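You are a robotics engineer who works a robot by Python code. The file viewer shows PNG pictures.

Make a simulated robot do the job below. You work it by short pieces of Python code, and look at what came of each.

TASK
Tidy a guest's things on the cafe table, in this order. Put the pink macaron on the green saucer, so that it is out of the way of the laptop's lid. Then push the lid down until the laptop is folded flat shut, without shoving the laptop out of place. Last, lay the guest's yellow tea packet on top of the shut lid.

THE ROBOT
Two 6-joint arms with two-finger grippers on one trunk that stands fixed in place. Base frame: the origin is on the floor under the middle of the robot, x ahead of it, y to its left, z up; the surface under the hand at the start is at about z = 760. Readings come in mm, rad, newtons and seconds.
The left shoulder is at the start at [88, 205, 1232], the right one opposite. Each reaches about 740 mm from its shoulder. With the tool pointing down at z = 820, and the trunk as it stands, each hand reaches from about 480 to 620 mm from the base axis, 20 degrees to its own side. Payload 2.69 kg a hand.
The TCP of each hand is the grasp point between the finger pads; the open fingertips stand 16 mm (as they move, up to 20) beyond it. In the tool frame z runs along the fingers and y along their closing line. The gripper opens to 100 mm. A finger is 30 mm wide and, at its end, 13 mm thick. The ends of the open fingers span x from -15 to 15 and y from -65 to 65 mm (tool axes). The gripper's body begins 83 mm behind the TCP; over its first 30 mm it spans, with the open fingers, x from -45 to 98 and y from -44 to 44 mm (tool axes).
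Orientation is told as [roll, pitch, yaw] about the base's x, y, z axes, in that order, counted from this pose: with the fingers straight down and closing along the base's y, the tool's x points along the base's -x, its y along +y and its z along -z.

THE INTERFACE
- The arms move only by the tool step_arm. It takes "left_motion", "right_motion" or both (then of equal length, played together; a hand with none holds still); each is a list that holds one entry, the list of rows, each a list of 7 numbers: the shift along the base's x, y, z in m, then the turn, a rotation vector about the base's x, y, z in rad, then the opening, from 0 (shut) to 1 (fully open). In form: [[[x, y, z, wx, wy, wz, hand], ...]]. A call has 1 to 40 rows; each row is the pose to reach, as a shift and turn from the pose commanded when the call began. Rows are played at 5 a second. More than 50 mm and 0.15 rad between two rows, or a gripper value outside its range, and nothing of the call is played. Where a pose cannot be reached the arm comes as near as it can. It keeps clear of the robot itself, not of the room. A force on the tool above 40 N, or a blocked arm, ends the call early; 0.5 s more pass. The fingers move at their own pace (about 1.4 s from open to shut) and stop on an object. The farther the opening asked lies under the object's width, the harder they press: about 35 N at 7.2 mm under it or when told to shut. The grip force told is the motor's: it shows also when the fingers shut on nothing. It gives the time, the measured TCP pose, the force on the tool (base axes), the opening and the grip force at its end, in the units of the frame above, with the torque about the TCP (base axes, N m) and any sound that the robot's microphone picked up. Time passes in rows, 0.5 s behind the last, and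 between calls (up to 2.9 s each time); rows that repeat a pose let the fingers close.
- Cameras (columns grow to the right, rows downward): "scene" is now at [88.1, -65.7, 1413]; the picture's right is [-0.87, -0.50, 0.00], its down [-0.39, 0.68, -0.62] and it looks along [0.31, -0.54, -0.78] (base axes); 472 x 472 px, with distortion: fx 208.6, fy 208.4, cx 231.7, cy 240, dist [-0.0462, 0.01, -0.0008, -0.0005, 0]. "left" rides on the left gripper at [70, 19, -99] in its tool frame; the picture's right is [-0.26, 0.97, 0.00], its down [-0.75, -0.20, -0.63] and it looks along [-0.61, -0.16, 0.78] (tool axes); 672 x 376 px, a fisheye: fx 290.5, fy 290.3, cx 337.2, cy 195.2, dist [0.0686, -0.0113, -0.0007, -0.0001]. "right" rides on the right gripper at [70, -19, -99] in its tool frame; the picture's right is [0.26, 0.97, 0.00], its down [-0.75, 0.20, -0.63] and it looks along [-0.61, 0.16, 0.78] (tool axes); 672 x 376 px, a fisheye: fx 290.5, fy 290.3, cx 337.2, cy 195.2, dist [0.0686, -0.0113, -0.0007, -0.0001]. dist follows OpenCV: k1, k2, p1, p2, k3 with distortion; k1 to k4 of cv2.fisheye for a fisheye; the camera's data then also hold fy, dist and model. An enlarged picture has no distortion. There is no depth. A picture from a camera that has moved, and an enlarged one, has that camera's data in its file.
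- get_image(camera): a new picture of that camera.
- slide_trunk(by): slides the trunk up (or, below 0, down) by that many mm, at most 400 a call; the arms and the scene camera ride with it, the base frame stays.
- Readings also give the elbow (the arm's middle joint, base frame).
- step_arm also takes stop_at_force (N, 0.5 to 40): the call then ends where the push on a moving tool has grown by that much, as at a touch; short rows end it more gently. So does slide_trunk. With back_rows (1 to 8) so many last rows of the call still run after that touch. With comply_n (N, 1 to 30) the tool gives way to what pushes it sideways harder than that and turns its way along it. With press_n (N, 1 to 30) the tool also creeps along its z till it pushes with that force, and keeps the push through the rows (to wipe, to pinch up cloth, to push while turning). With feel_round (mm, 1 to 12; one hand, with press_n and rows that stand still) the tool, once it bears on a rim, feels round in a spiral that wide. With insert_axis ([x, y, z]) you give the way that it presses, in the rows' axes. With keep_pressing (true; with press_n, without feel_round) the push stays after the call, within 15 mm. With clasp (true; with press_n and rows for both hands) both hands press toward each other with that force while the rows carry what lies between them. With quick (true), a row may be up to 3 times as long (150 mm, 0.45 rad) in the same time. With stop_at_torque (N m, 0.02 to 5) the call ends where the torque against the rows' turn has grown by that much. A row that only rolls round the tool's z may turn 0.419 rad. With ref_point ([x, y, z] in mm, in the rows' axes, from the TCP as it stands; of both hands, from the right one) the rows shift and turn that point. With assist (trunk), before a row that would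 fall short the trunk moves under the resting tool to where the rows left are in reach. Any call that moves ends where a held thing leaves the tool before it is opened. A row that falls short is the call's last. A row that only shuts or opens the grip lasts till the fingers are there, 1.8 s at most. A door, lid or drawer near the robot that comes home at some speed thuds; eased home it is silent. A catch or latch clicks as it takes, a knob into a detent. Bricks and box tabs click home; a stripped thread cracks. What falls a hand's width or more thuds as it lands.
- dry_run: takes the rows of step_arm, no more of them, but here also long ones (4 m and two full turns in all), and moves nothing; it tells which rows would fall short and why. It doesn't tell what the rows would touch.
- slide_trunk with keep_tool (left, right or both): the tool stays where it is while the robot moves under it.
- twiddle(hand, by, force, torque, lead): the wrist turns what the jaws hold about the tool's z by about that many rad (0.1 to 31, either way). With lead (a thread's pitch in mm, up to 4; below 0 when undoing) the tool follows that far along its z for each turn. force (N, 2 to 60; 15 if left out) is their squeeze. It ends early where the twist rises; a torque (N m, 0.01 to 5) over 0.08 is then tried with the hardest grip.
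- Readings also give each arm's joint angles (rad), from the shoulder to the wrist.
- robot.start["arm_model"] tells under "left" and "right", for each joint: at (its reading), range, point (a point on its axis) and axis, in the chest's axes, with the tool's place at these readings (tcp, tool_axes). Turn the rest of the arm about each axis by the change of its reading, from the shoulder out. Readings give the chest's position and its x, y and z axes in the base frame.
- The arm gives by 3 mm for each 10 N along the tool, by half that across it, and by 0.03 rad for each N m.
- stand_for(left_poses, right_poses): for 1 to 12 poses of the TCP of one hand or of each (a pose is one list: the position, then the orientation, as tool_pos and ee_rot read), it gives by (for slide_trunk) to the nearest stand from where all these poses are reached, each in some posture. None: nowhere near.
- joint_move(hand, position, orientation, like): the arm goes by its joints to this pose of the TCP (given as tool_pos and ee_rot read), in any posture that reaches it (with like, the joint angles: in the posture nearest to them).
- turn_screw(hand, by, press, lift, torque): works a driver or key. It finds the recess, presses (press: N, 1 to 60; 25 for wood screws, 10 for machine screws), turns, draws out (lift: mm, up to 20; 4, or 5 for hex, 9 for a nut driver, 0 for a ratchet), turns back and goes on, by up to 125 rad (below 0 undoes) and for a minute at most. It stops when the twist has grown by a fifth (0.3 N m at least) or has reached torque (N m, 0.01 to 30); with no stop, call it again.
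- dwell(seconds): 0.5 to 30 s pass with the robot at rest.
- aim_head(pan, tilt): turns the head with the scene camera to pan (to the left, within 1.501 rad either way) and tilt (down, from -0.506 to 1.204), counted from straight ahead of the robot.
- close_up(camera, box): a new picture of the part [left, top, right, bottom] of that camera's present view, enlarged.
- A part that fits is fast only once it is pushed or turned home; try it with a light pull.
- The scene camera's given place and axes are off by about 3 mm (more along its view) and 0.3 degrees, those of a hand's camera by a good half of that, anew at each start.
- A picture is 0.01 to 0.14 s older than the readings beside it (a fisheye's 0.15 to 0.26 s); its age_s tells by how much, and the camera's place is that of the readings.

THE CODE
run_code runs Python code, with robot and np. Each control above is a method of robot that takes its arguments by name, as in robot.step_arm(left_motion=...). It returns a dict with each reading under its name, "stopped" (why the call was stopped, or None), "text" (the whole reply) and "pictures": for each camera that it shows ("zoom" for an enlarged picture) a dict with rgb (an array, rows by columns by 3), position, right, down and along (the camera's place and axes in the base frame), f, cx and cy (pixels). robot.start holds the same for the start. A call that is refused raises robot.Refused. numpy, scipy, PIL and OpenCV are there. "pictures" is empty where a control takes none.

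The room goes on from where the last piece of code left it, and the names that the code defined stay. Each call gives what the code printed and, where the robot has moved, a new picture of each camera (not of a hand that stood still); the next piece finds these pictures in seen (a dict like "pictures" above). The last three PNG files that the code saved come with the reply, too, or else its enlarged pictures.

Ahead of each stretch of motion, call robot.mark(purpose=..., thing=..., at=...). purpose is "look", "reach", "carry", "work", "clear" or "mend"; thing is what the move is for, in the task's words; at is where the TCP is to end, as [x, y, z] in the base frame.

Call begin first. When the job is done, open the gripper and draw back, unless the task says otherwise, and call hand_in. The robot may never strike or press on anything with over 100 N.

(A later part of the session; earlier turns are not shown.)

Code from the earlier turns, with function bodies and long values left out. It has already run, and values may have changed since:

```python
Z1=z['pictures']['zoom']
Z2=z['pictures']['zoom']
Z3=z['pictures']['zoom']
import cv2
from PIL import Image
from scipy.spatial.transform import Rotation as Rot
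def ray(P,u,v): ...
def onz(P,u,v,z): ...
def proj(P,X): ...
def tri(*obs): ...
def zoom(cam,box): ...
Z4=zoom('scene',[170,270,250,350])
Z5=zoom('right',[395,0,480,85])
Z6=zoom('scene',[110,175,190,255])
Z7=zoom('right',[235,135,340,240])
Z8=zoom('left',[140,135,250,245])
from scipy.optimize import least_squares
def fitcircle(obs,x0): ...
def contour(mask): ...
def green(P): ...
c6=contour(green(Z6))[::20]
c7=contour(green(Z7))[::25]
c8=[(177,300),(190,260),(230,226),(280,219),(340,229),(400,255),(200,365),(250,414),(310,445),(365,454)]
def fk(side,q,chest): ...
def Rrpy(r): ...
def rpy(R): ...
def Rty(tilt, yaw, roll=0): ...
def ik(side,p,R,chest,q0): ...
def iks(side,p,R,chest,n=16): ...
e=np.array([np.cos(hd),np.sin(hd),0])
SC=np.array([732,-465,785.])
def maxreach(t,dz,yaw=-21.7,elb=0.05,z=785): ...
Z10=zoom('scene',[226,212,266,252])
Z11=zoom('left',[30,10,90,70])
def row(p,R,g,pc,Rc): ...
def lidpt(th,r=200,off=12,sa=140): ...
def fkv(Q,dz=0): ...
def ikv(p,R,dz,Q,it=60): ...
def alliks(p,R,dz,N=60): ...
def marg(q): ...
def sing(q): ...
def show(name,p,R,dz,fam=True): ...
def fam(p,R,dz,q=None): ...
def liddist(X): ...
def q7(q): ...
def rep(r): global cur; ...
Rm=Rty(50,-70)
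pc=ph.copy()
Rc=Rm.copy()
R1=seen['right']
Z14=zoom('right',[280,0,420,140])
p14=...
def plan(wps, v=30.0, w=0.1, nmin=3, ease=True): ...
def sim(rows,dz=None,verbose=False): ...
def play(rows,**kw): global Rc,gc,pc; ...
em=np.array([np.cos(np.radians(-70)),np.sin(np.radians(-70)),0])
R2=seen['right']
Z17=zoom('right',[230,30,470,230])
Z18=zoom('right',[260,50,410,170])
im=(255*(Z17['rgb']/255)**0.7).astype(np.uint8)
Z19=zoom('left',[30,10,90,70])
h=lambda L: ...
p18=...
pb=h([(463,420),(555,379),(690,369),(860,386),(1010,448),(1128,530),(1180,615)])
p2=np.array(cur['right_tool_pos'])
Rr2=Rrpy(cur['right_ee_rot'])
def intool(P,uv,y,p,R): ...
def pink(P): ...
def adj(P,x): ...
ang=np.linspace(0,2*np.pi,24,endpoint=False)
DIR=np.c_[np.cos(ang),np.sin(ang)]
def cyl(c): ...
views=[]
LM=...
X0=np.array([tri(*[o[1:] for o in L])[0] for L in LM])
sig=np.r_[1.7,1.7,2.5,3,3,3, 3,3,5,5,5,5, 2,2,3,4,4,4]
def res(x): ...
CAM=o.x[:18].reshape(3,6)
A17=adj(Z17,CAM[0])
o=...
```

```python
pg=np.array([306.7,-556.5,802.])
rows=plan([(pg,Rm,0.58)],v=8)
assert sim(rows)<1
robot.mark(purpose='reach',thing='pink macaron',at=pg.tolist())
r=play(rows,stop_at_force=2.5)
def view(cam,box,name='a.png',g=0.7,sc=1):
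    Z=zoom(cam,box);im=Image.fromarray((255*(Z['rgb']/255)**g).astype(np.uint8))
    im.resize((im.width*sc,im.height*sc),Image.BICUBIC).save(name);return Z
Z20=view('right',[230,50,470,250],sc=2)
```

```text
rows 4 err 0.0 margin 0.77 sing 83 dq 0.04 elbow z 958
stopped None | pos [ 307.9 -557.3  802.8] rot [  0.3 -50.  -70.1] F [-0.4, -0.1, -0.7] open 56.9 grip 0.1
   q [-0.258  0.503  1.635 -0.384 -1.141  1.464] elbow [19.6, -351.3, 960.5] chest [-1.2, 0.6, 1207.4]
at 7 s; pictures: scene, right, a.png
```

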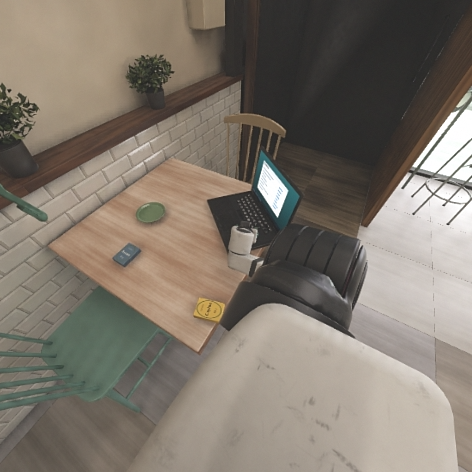

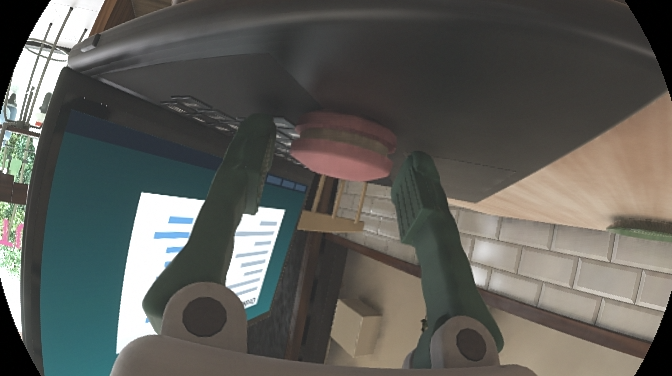

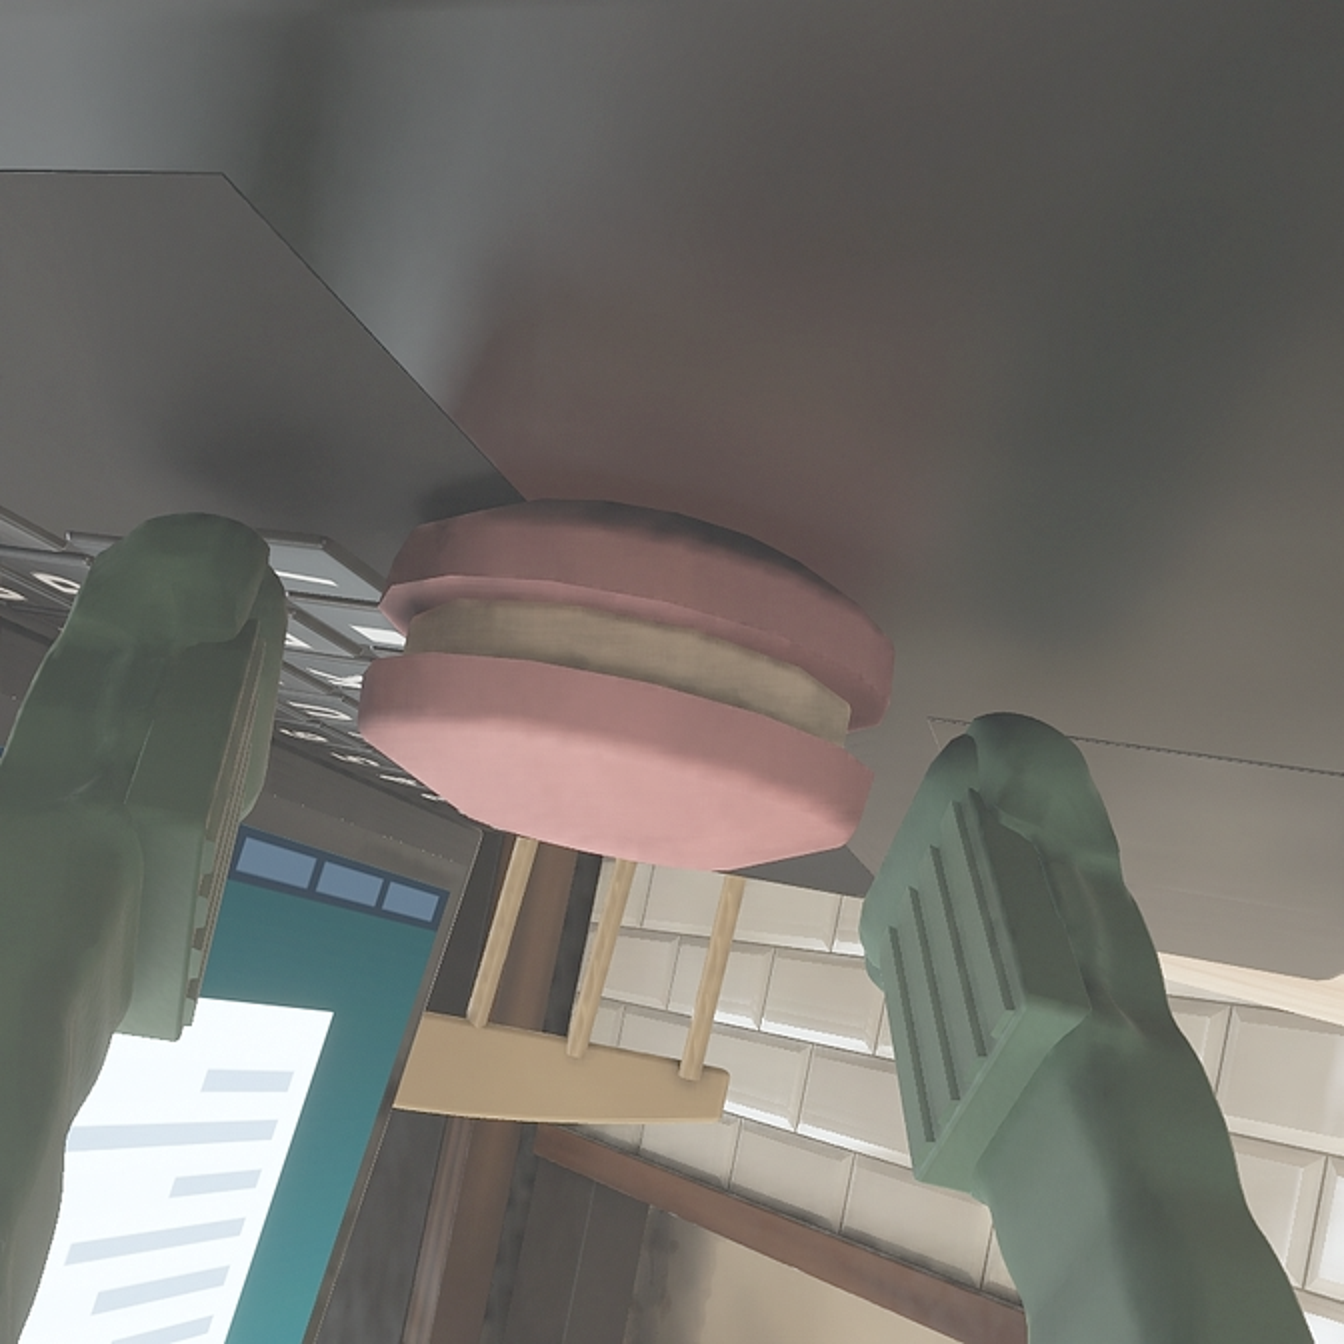

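```python
pg=pc+[0,0,-1.5]
robot.mark(purpose='reach',thing='pink macaron',at=pg.tolist())
r=play([row(pg,Rm,g,pc,Rc) for g in (0.51,0.45,0.41)])
Z21=view('right',[230,50,470,250],sc=1)
```

```text
stopped None | pos [ 306.3 -556.7  800.7] rot [  0.3 -50.  -70. ] F [-0.2, -0.1, 0.3] open 40.8 grip 0.1
   q [-0.258  0.499  1.63  -0.387 -1.138  1.466] elbow [21.4, -350.6, 957.4] chest [-1.1, 0.6, 1207.4]
at 8 s; pictures: scene, right, a.png
```

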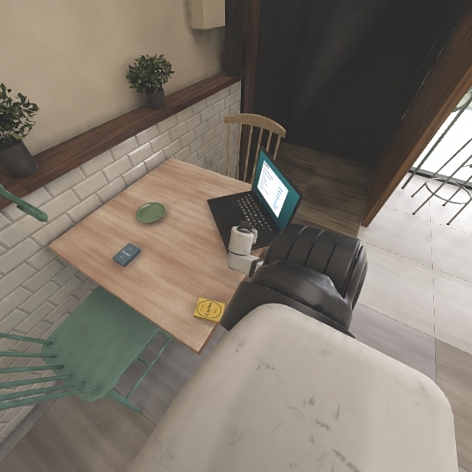

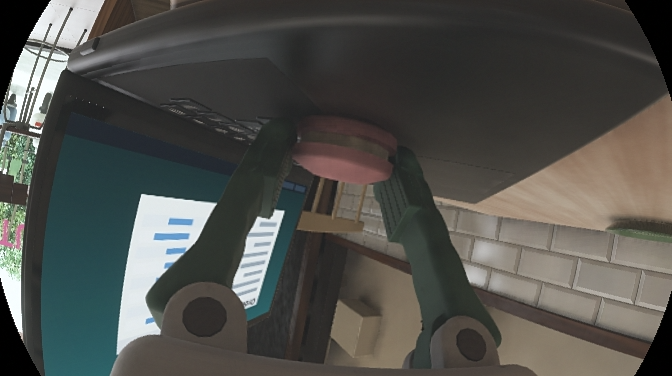

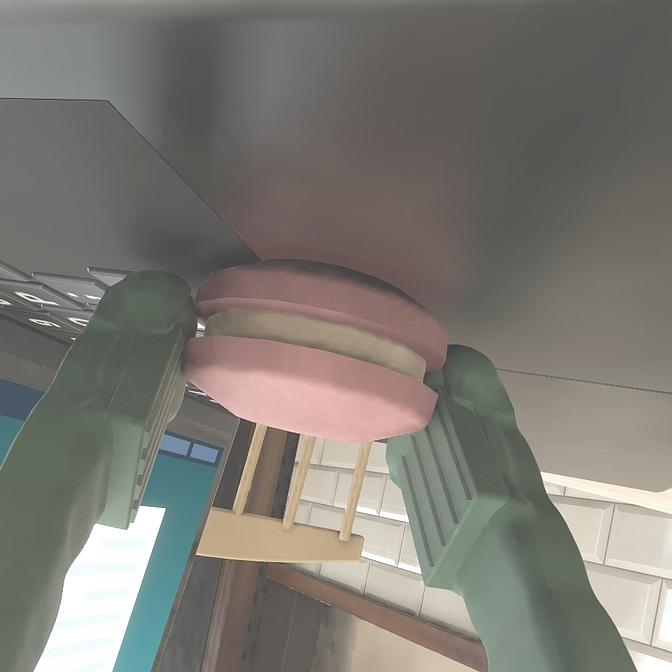

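```python
r=play([row(pc,Rc,0.37,pc,Rc)])
Z21=view('right',[230,50,470,250],sc=2)
```

```text
stopped None | pos [ 306.6 -556.9  800.4] rot [  0.3 -50.  -70. ] F [-0.4, 0.7, 1.3] open 40.2 grip 9.2
   q [-0.257  0.499  1.628 -0.387 -1.136  1.466] elbow [21.4, -350.6, 957.4] chest [-1.2, 0.6, 1207.4]
at 9 s; pictures: scene, a.png
```

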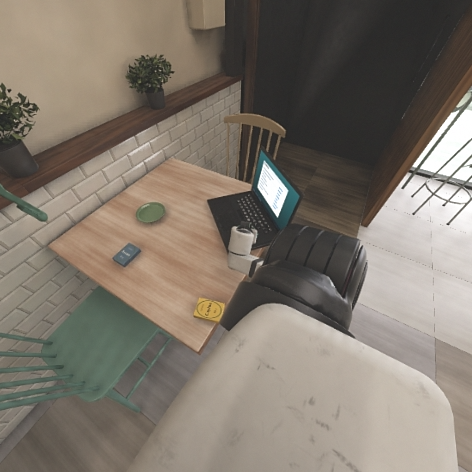

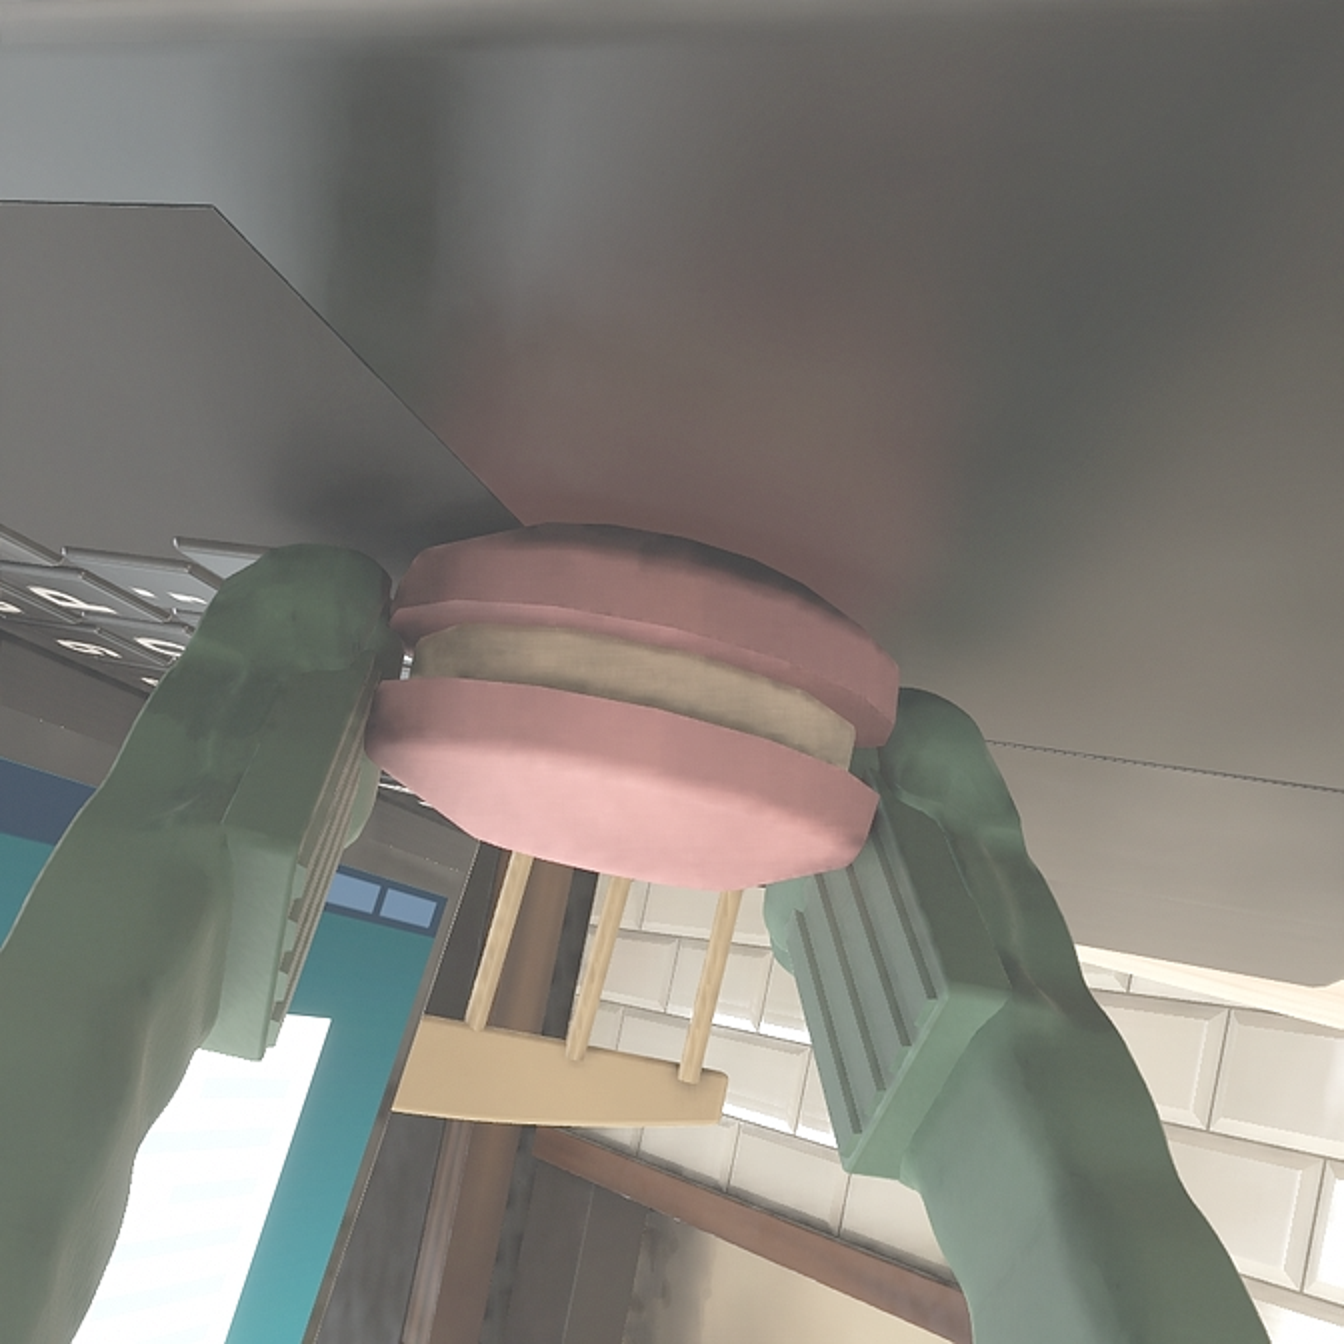

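```python
A6=adj(Z6,CAM[1]);A7=adj(Z7,CAM[0]);A8=adj(Z8,CAM[2])
print('saucer',fitcircle([(A6,c6),(A7,c7),(A8,c8)],[727,-463,770,60]))
for p,yaw in [([580,-480,870],-28),([610,-470,870],-26),([620,-470,880],-25),([620,-470,880],-20)]:
    out=[]
    for dz in [0,-100,-200,-250,-280]:
        q=fam(p,Rty(50,yaw),dz);out.append('   --    ' if q is None else '%.2f/%4.0f/%d'%(marg(q),sing(q),fkv(q,dz)[2][0,2,2]))
    print(p,*out)
for dz in [-250,-270,-290]:
    for back in [12,18]:
        for z in [785,825]:
            show('saucer back %d z %d'%(back,z),np.r_[SC[:2],z]-e*back,Rty(50,-21.7),dz)
```

```text
saucer (array([ 730.105, -462.24 ,  777.9  ,   64.975]), np.float64(2.3186205313607076))
[580, -480, 870] 0.88/ -79/983 0.79/ -96/909 0.52/ -88/855 0.40/ -81/835 0.34/ -78/824
[610, -470, 870] 0.85/ -74/996 0.84/ -97/918 0.57/ -95/862 0.46/ -90/840 0.40/ -86/829
[620, -470, 880] 0.86/ -75/1004 0.84/ -97/927 0.58/ -96/872 0.47/ -89/851 0.42/ -85/841
[620, -470, 880] 0.89/ -75/1005 0.87/ -95/929 0.61/ -96/874 0.51/ -89/853 0.45/ -84/843
saucer back 12 z 785 -250 [ 1.17  0.53  0.42  0.18 -0.81  0.27] m 0.39 s -17 el [ 356. -294.  909.] wr [ 575. -402.  917.]
saucer back 12 z 825 -250 [ 1.2   0.55  0.52  0.19 -0.94  0.26] m 0.48 s -25 el [ 356. -299.  919.] wr [ 575. -402.  957.]
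saucer back 18 z 785 -250 [ 1.1   0.53  0.59  0.17 -0.9   0.3 ] m 0.56 s -34 el [ 347. -301.  887.] wr [ 569. -400.  917.]
saucer back 18 z 825 -250 [ 1.14  0.56  0.65  0.19 -1.01  0.28] m 0.62 s -38 el [ 350. -305.  903.] wr [ 569. -400.  957.]
saucer back 12 z 785 -270 [ 1.18  0.54  0.49  0.18 -0.88  0.26] m 0.45 s -23 el [ 355. -297.  892.] wr [ 575. -402.  917.]
saucer back 12 z 825 -270 [ 1.24  0.57  0.53  0.19 -0.98  0.25] m 0.49 s -25 el [ 358. -299.  910.] wr [ 575. -402.  957.]
saucer back 18 z 785 -270 [ 1.11  0.54  0.63  0.18 -0.96  0.29] m 0.60 s -37 el [ 349. -303.  874.] wr [ 569. -400.  917.]
saucer back 18 z 825 -270 [ 1.17  0.57  0.66  0.2  -1.05  0.27] m 0.63 s -38 el [ 353. -305.  893.] wr [ 569. -400.  957.]
saucer back 12 z 785 -290 [ 1.2   0.55  0.52  0.19 -0.94  0.26] m 0.48 s -25 el [ 356. -299.  879.] wr [ 575. -402.  917.]
saucer back 12 z 825 -290 [ 1.28  0.58  0.52  0.2  -1.01  0.24] m 0.48 s -24 el [ 360. -299.  903.] wr [ 575. -402.  957.]
saucer back 18 z 785 -290 [ 1.14  0.56  0.65  0.19 -1.01  0.28] m 0.62 s -38 el [ 350. -305.  863.] wr [ 569. -400.  917.]
saucer back 18 z 825 -290 [ 1.21  0.58  0.65  0.2  -1.09  0.26] m 0.62 s -36 el [ 355. -305.  886.] wr [ 569. -400.  957.]
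at 9 s; pictures: none, as the robot has not moved
```

```python
SC=np.array([730.,-462.5,785])
Rs=Rty(50,-22);pm=np.array([620,-462,880.])
rows=plan([(pc+[2,3,30],Rm,0.37),([400,-520,870],Rty(50,-54),0.37),(pm,Rs,0.37)],v=26,w=0.09)
assert sim(rows)<1
print(robot.dry_run(right_motion=[rows.tolist()])['text'])
robot.mark(purpose='carry',thing='pink macaron',at=pm.tolist())
r=play(rows)
```

```text
rows 18 err 0.0 margin 0.69 sing 77 dq 0.09 elbow z 958
every row is in reach
stopped None | pos [ 620.1 -461.8  878.7] rot [ -0.2 -50.1 -22. ] F [0.0, -0.4, -0.3] open 40.2 grip 9.2
   q [ 0.515  0.459  1.103  0.086 -0.827  0.461] elbow [243.9, -325.9, 1002.1] chest [-0.9, 0.6, 1207.4]
at 13 s; pictures: scene, right
```

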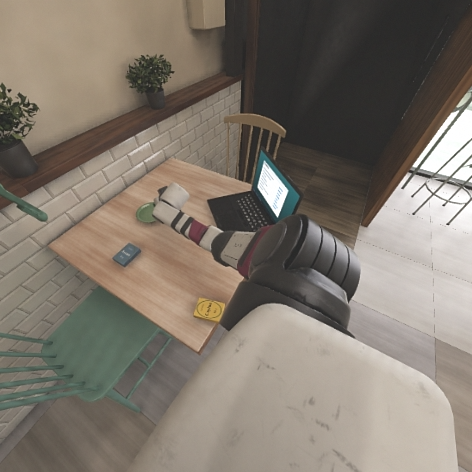

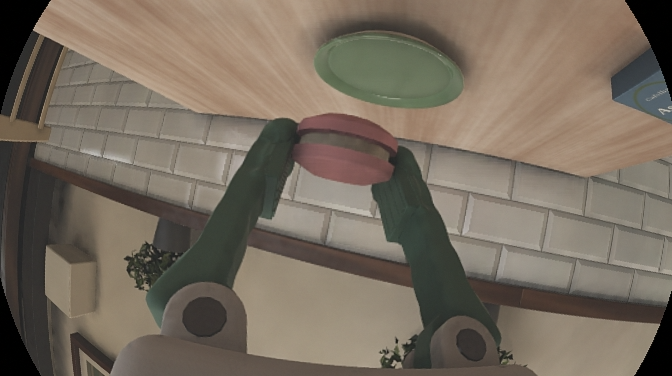

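```python
R3=seen['right'];S3=seen['scene']
Z22=view('right',[300,10,480,125],sc=2)
robot.mark(purpose='carry',thing='pink macaron',at=pm.tolist())
r=robot.slide_trunk(by=-255,keep_tool='right');rep(r);print(r['left_tool_pos'],r['left_ft_force'])
Z23=view('left',[0,0,260,300],'b.png',1)
Image.fromarray(robot.get_image(camera='scene')['pictures']['scene']['rgb']).save('c.png')
```

```text
stopped None | pos [ 619.6 -462.6  881.7] rot [ -0.2 -50.2 -21.9] F [-1.6, -0.4, -0.5] open 40.2 grip 9.5
   q [ 0.831  0.747  1.51   0.356 -1.55   0.45 ] elbow [293.1, -375.0, 852.2] chest [0.3, 1.1, 952.7]
[524.2, -59.9, 905.5] [-0.3, 0.3, 0.8]
at 17 s; pictures: scene, left, a.png, b.png, c.png
```

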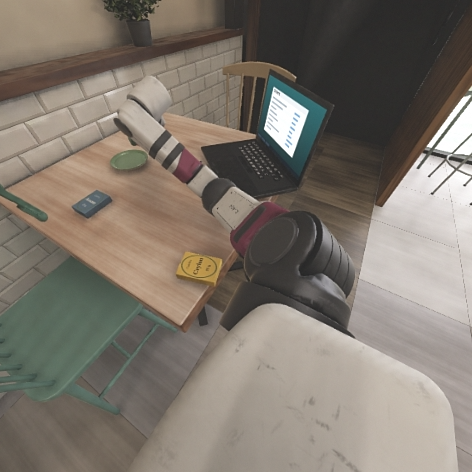

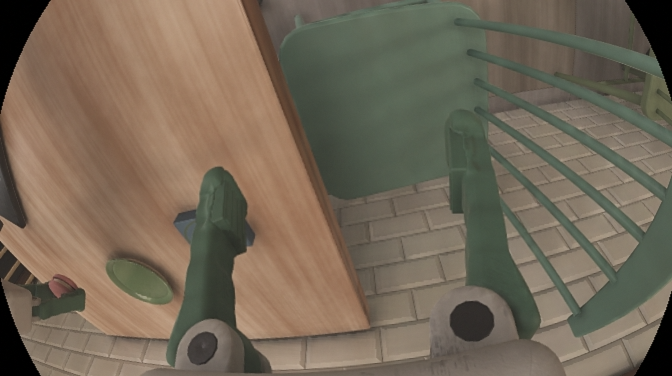

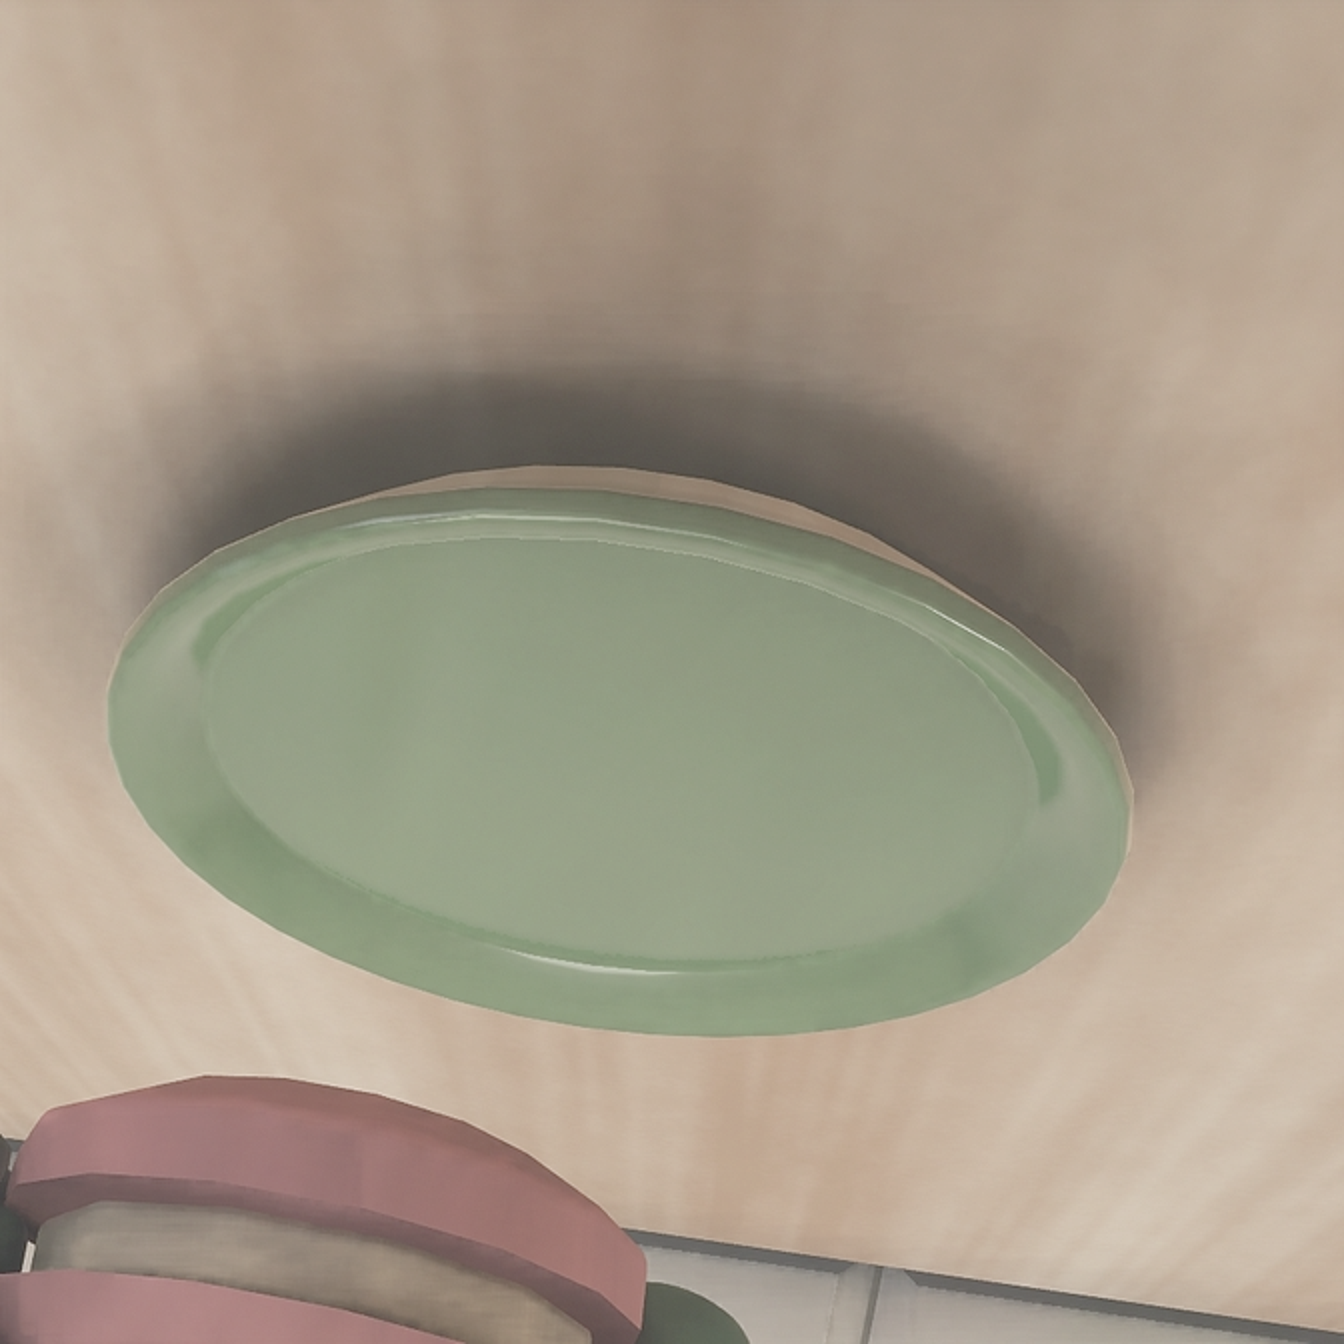

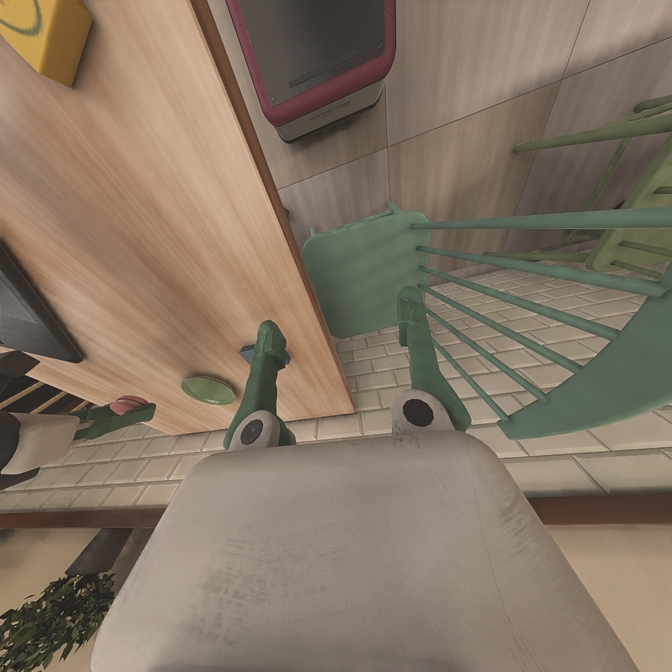

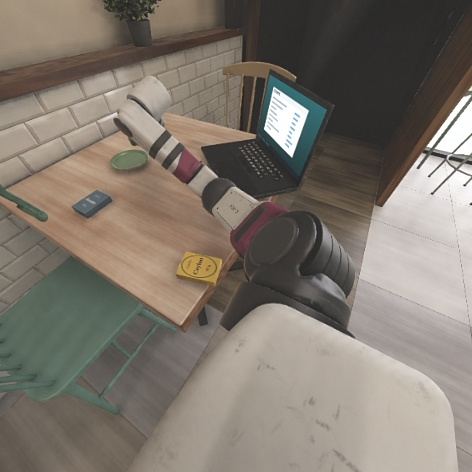

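```python
Z24=view('scene',[105,135,155,185],'a.png',1,2)
Z25=view('scene',[195,60,340,205],'b.png',0.75,3)
Z26=view('scene',[165,235,235,305],'c.png',1,2)
Z27=zoom('left',[95,245,185,315])
A22=adj(Z22,CAM[0]);A24=adj(Z24,CAM[1]);A27=adj(Z27,CAM[2])
c22=h([(108,720),(125,785),(190,868),(315,950),(450,1000),(600,1030),(740,1037),(880,1022),(1000,982),(1072,940),(1126,860),(1128,800),(1080,715),(980,635),(850,570),(700,530),(500,512),(350,522),(230,560),(130,645)])
c24=contour(green(Z24))[::25]
print(fitcircle([(A6,c6),(A7,c7),(A8,c8),(A22,c22),(A24,c24)],[727,-463,770,60]))
f22=h([(207,720),(235,790),(330,870),(480,930),(680,960),(850,945),(980,885),(1038,790),(1000,700),(900,620),(700,555),(500,538),(350,560),(240,630)])
for z in [764,767,770,773,776]:
    for L in (c22,f22):
        X=np.array([onz(A22,a,b,z) for a,b in L])[:,:2];print(z,least_squares(lambda p:np.hypot(*(X-p[:2]).T)-p[2],[727,-463,60]).x,end='')
    print()
```

```text
(array([ 731.486, -462.445,  776.43 ,   65.242]), np.float64(2.9821007826072474))
764 [ 758.247 -466.016   71.978]764 [ 743.733 -463.844   54.807]
767 [ 752.026 -465.183   70.24 ]767 [ 737.863 -463.064   53.483]
770 [ 745.805 -464.351   68.501]770 [ 731.993 -462.283   52.159]
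773 [ 739.584 -463.518   66.762]773 [ 726.122 -461.503   50.835]
776 [ 733.363 -462.685   65.024]776 [ 720.252 -460.723   49.511]
at 17 s; pictures: a.png, b.png, c.png
```

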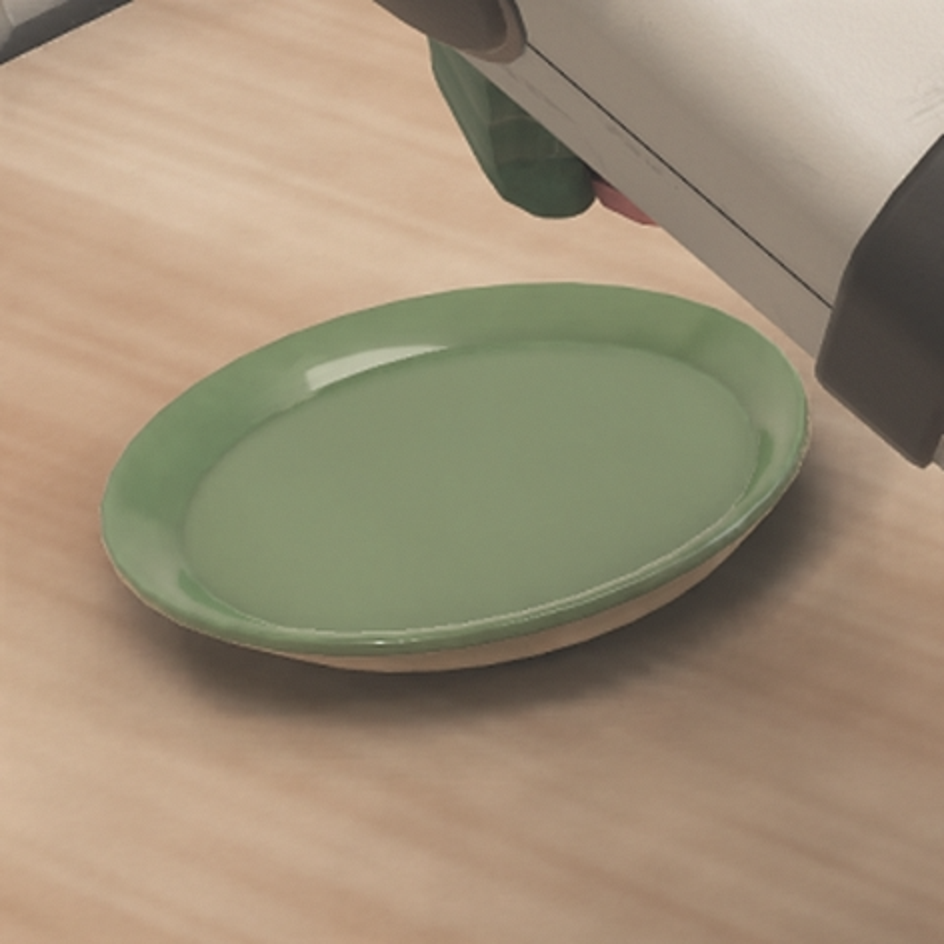

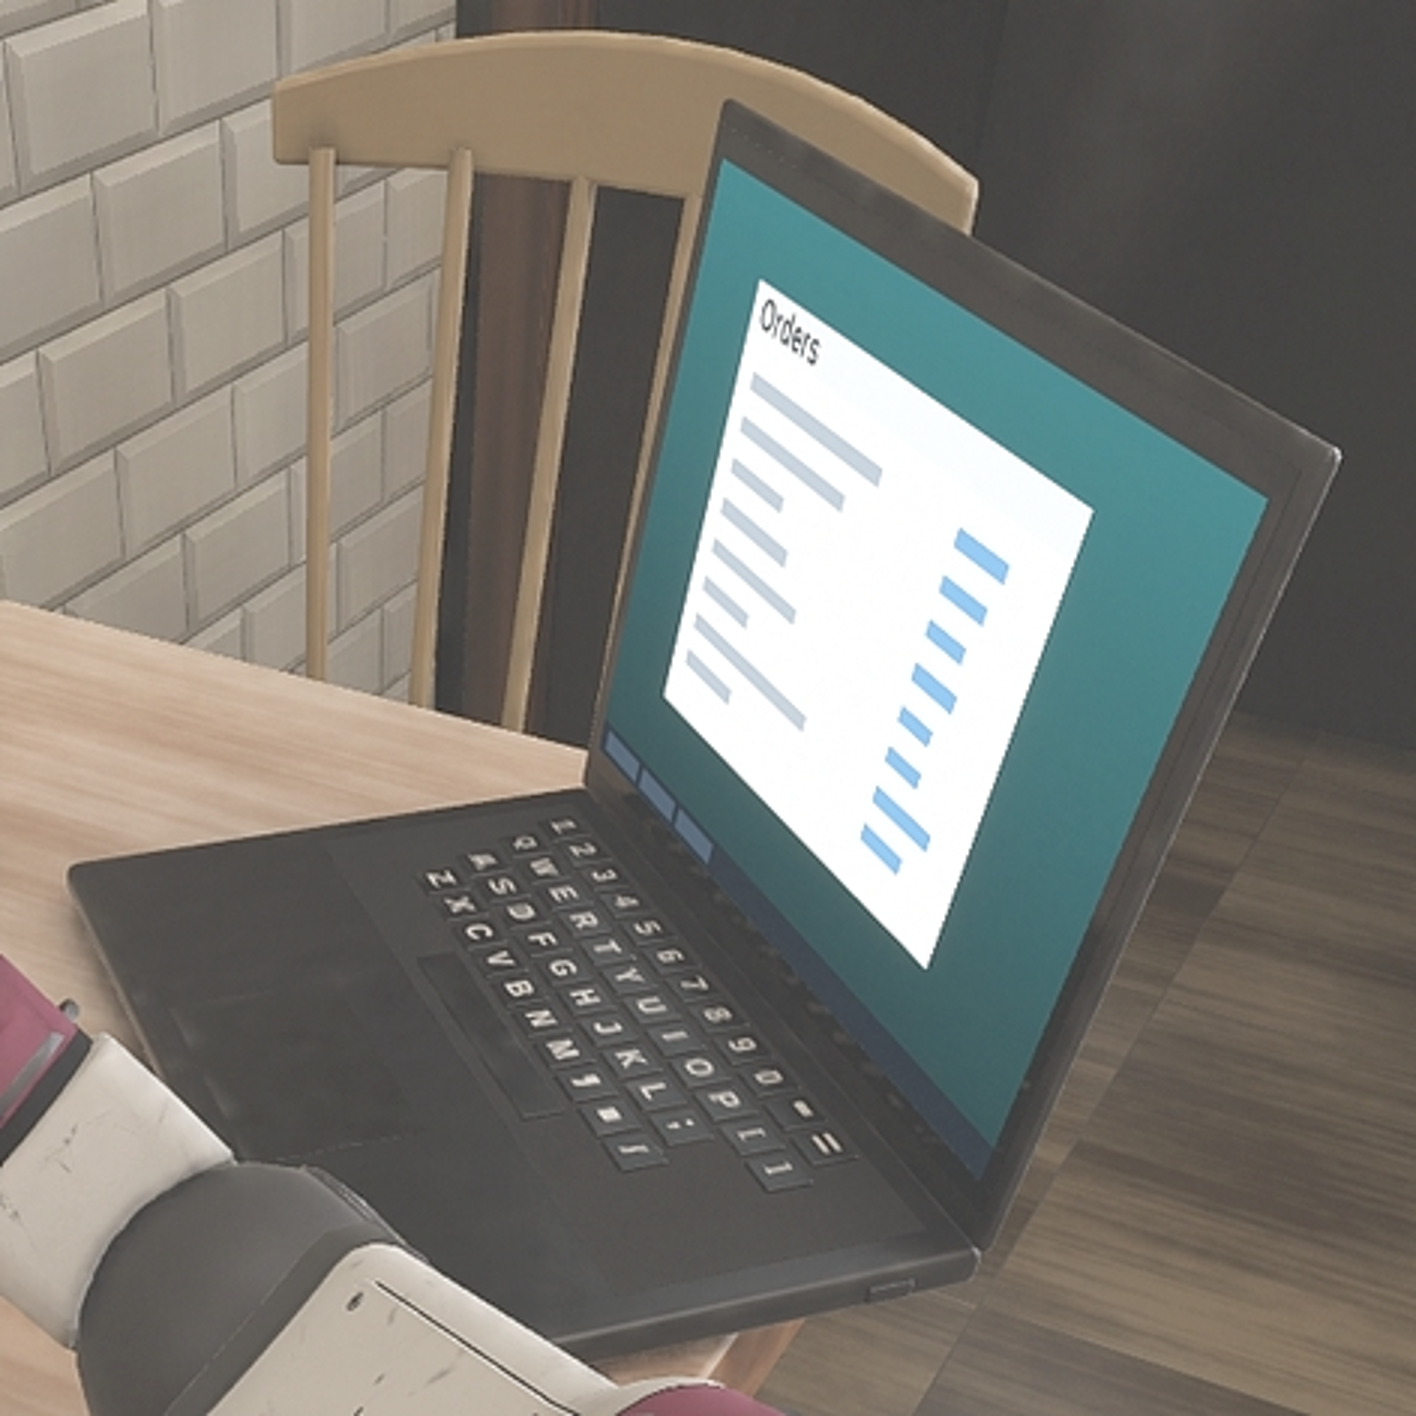

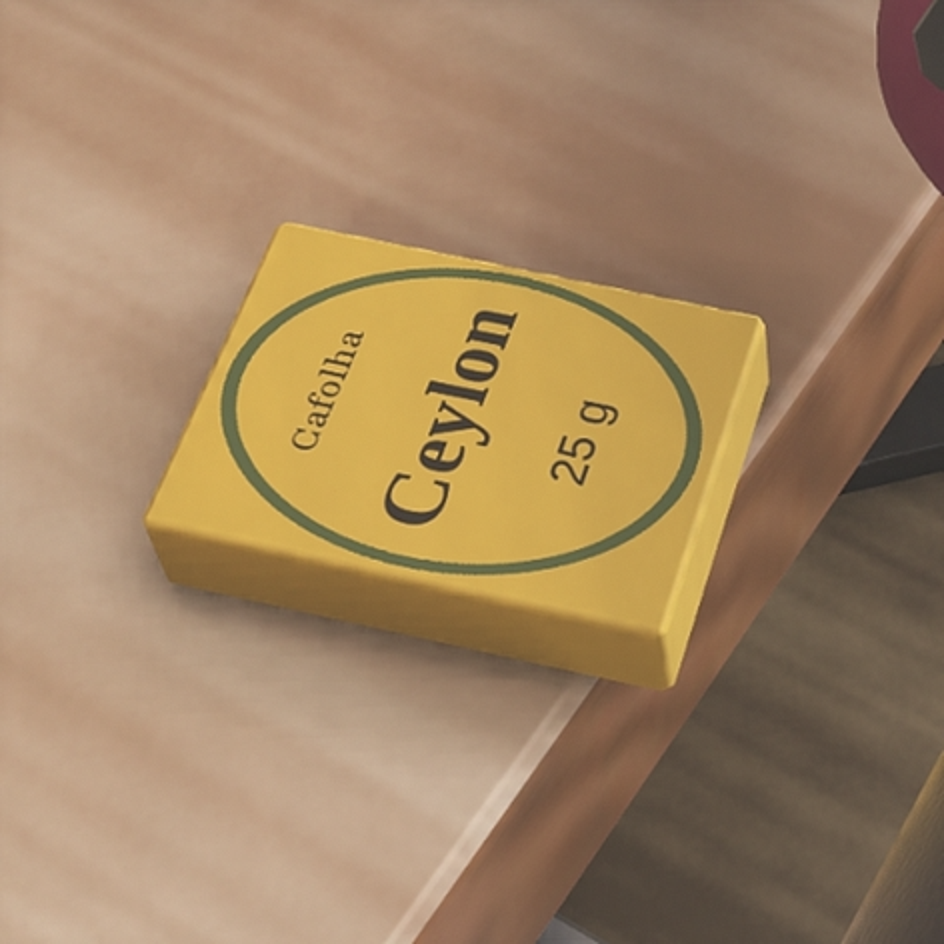

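```python
SC=np.array([731.5,-462.4,0]);ps=SC-e*13
rows=plan([(ps-e*14+[0,0,830],Rs,0.37),(ps+[0,0,801],Rs,0.37)],v=20)
assert sim(rows)<1
t=robot.dry_run(right_motion=[rows.tolist()+[row(ps+[0,0,786],Rs,0.37,pc,Rc)]])['text'];print(t)
assert 'every row' in t
robot.mark(purpose='carry',thing='pink macaron',at=(ps+[0,0,791]).tolist())
r=play(rows)
Z28=view('right',[200,40,500,260],'a.png',0.8,2)
```

```text
rows 9 err 0.0 margin 0.49 sing 29 dq 0.13 elbow z 850
every row is in reach
stopped None | pos [ 719.7 -457.6  801.4] rot [ -0.2 -50.2 -21.9] F [-0.1, 0.2, -0.3] open 40.2 grip 9.8
   q [ 1.138  0.534  0.586  0.162 -0.937  0.3  ] elbow [352.9, -298.3, 897.4] chest [0.4, 1.1, 952.6]
at 20 s; pictures: scene, right, a.png
```

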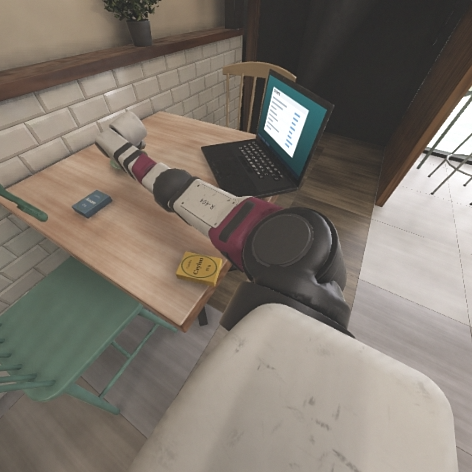

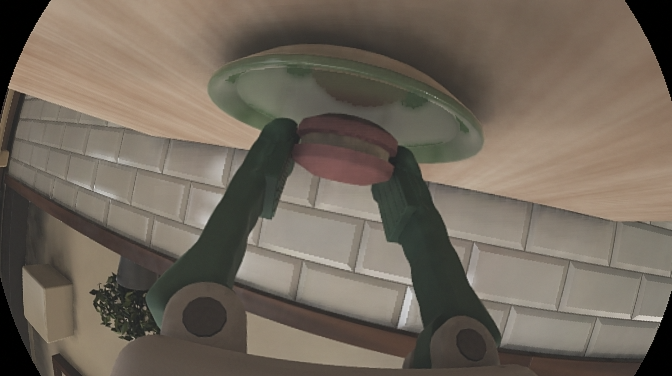

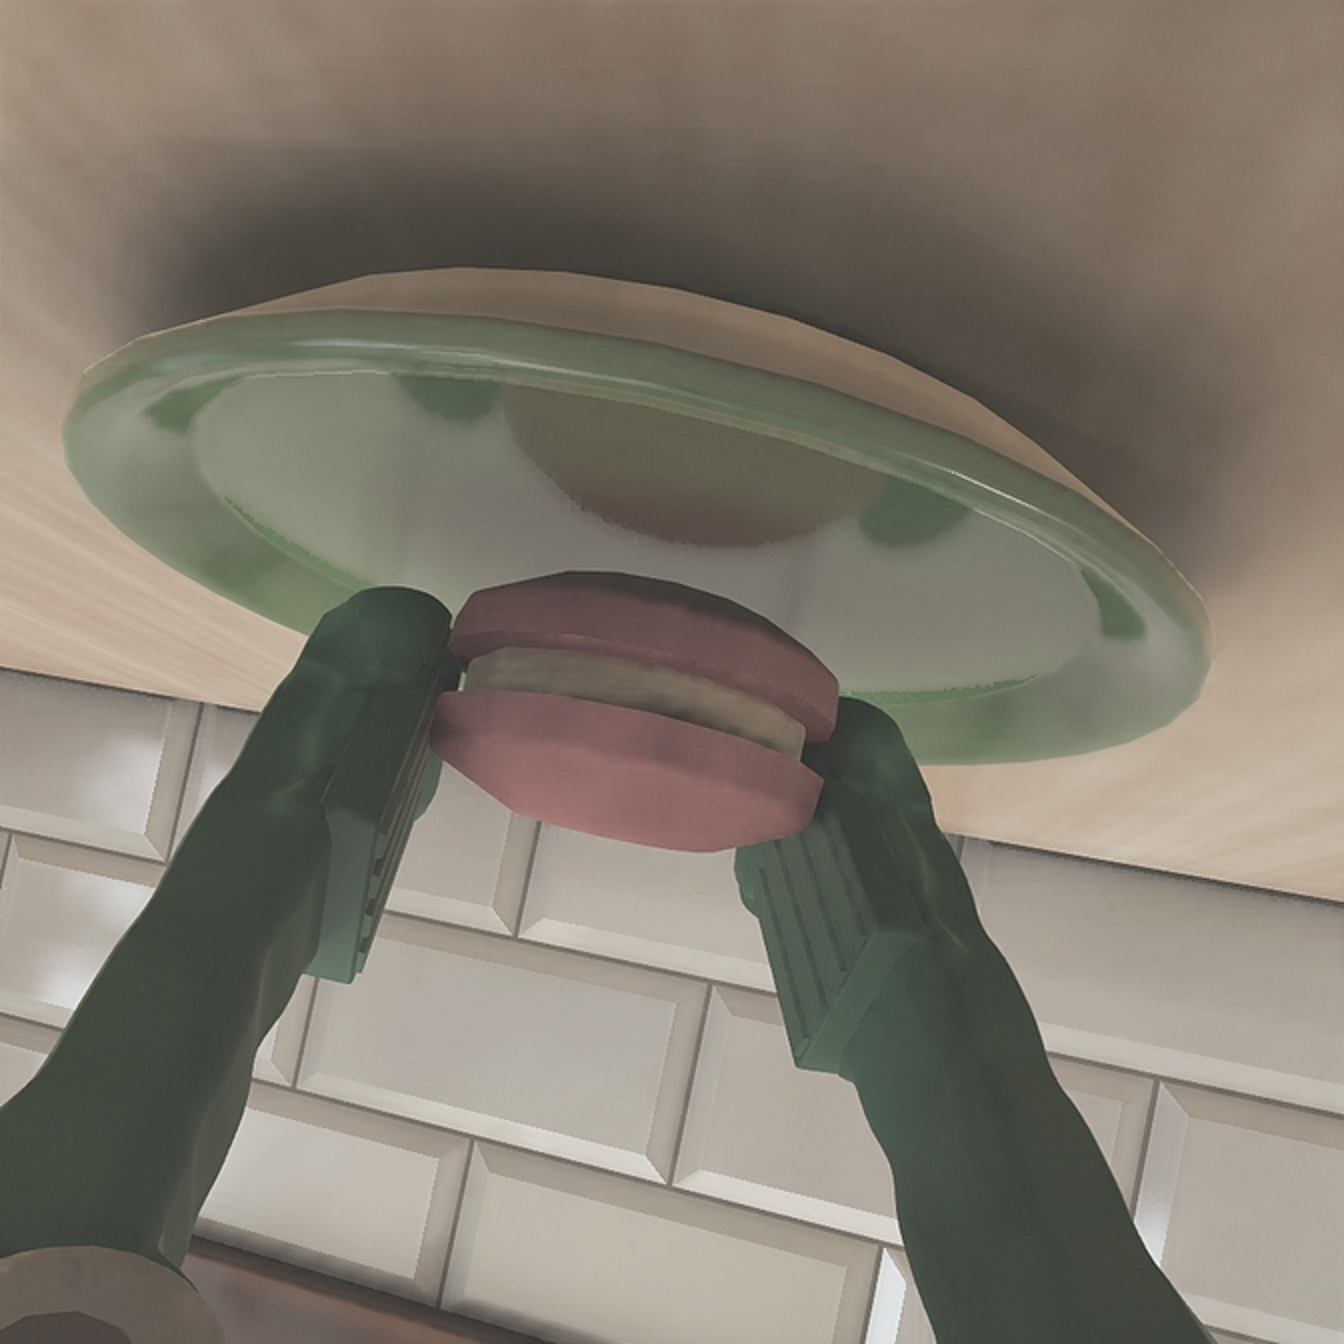

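```python
r=play([row(pc-[0,0,d],Rc,0.37,pc,Rc) for d in (3,5.5,7.5,9,10.5,12)],stop_at_force=2.0)
Z28=view('right',[200,40,500,260],'a.png',0.8,1)
```

```text
stopped stopped in row 5 (right hand): the force on the tool changed by as much as was asked; the commanded pose now lies on the row's line, as far along as the tool got | pos [ 720.1 -457.2  795.7] rot [ -0.4 -50.2 -22.1] F [-0.2, 0.5, 1.5] open 40.2 grip 9.0
   q [ 1.134  0.529  0.565  0.157 -0.915  0.302] elbow [351.2, -298.9, 892.2] chest [0.2, 1.2, 952.6]
at 21 s; pictures: scene, right, a.png
```

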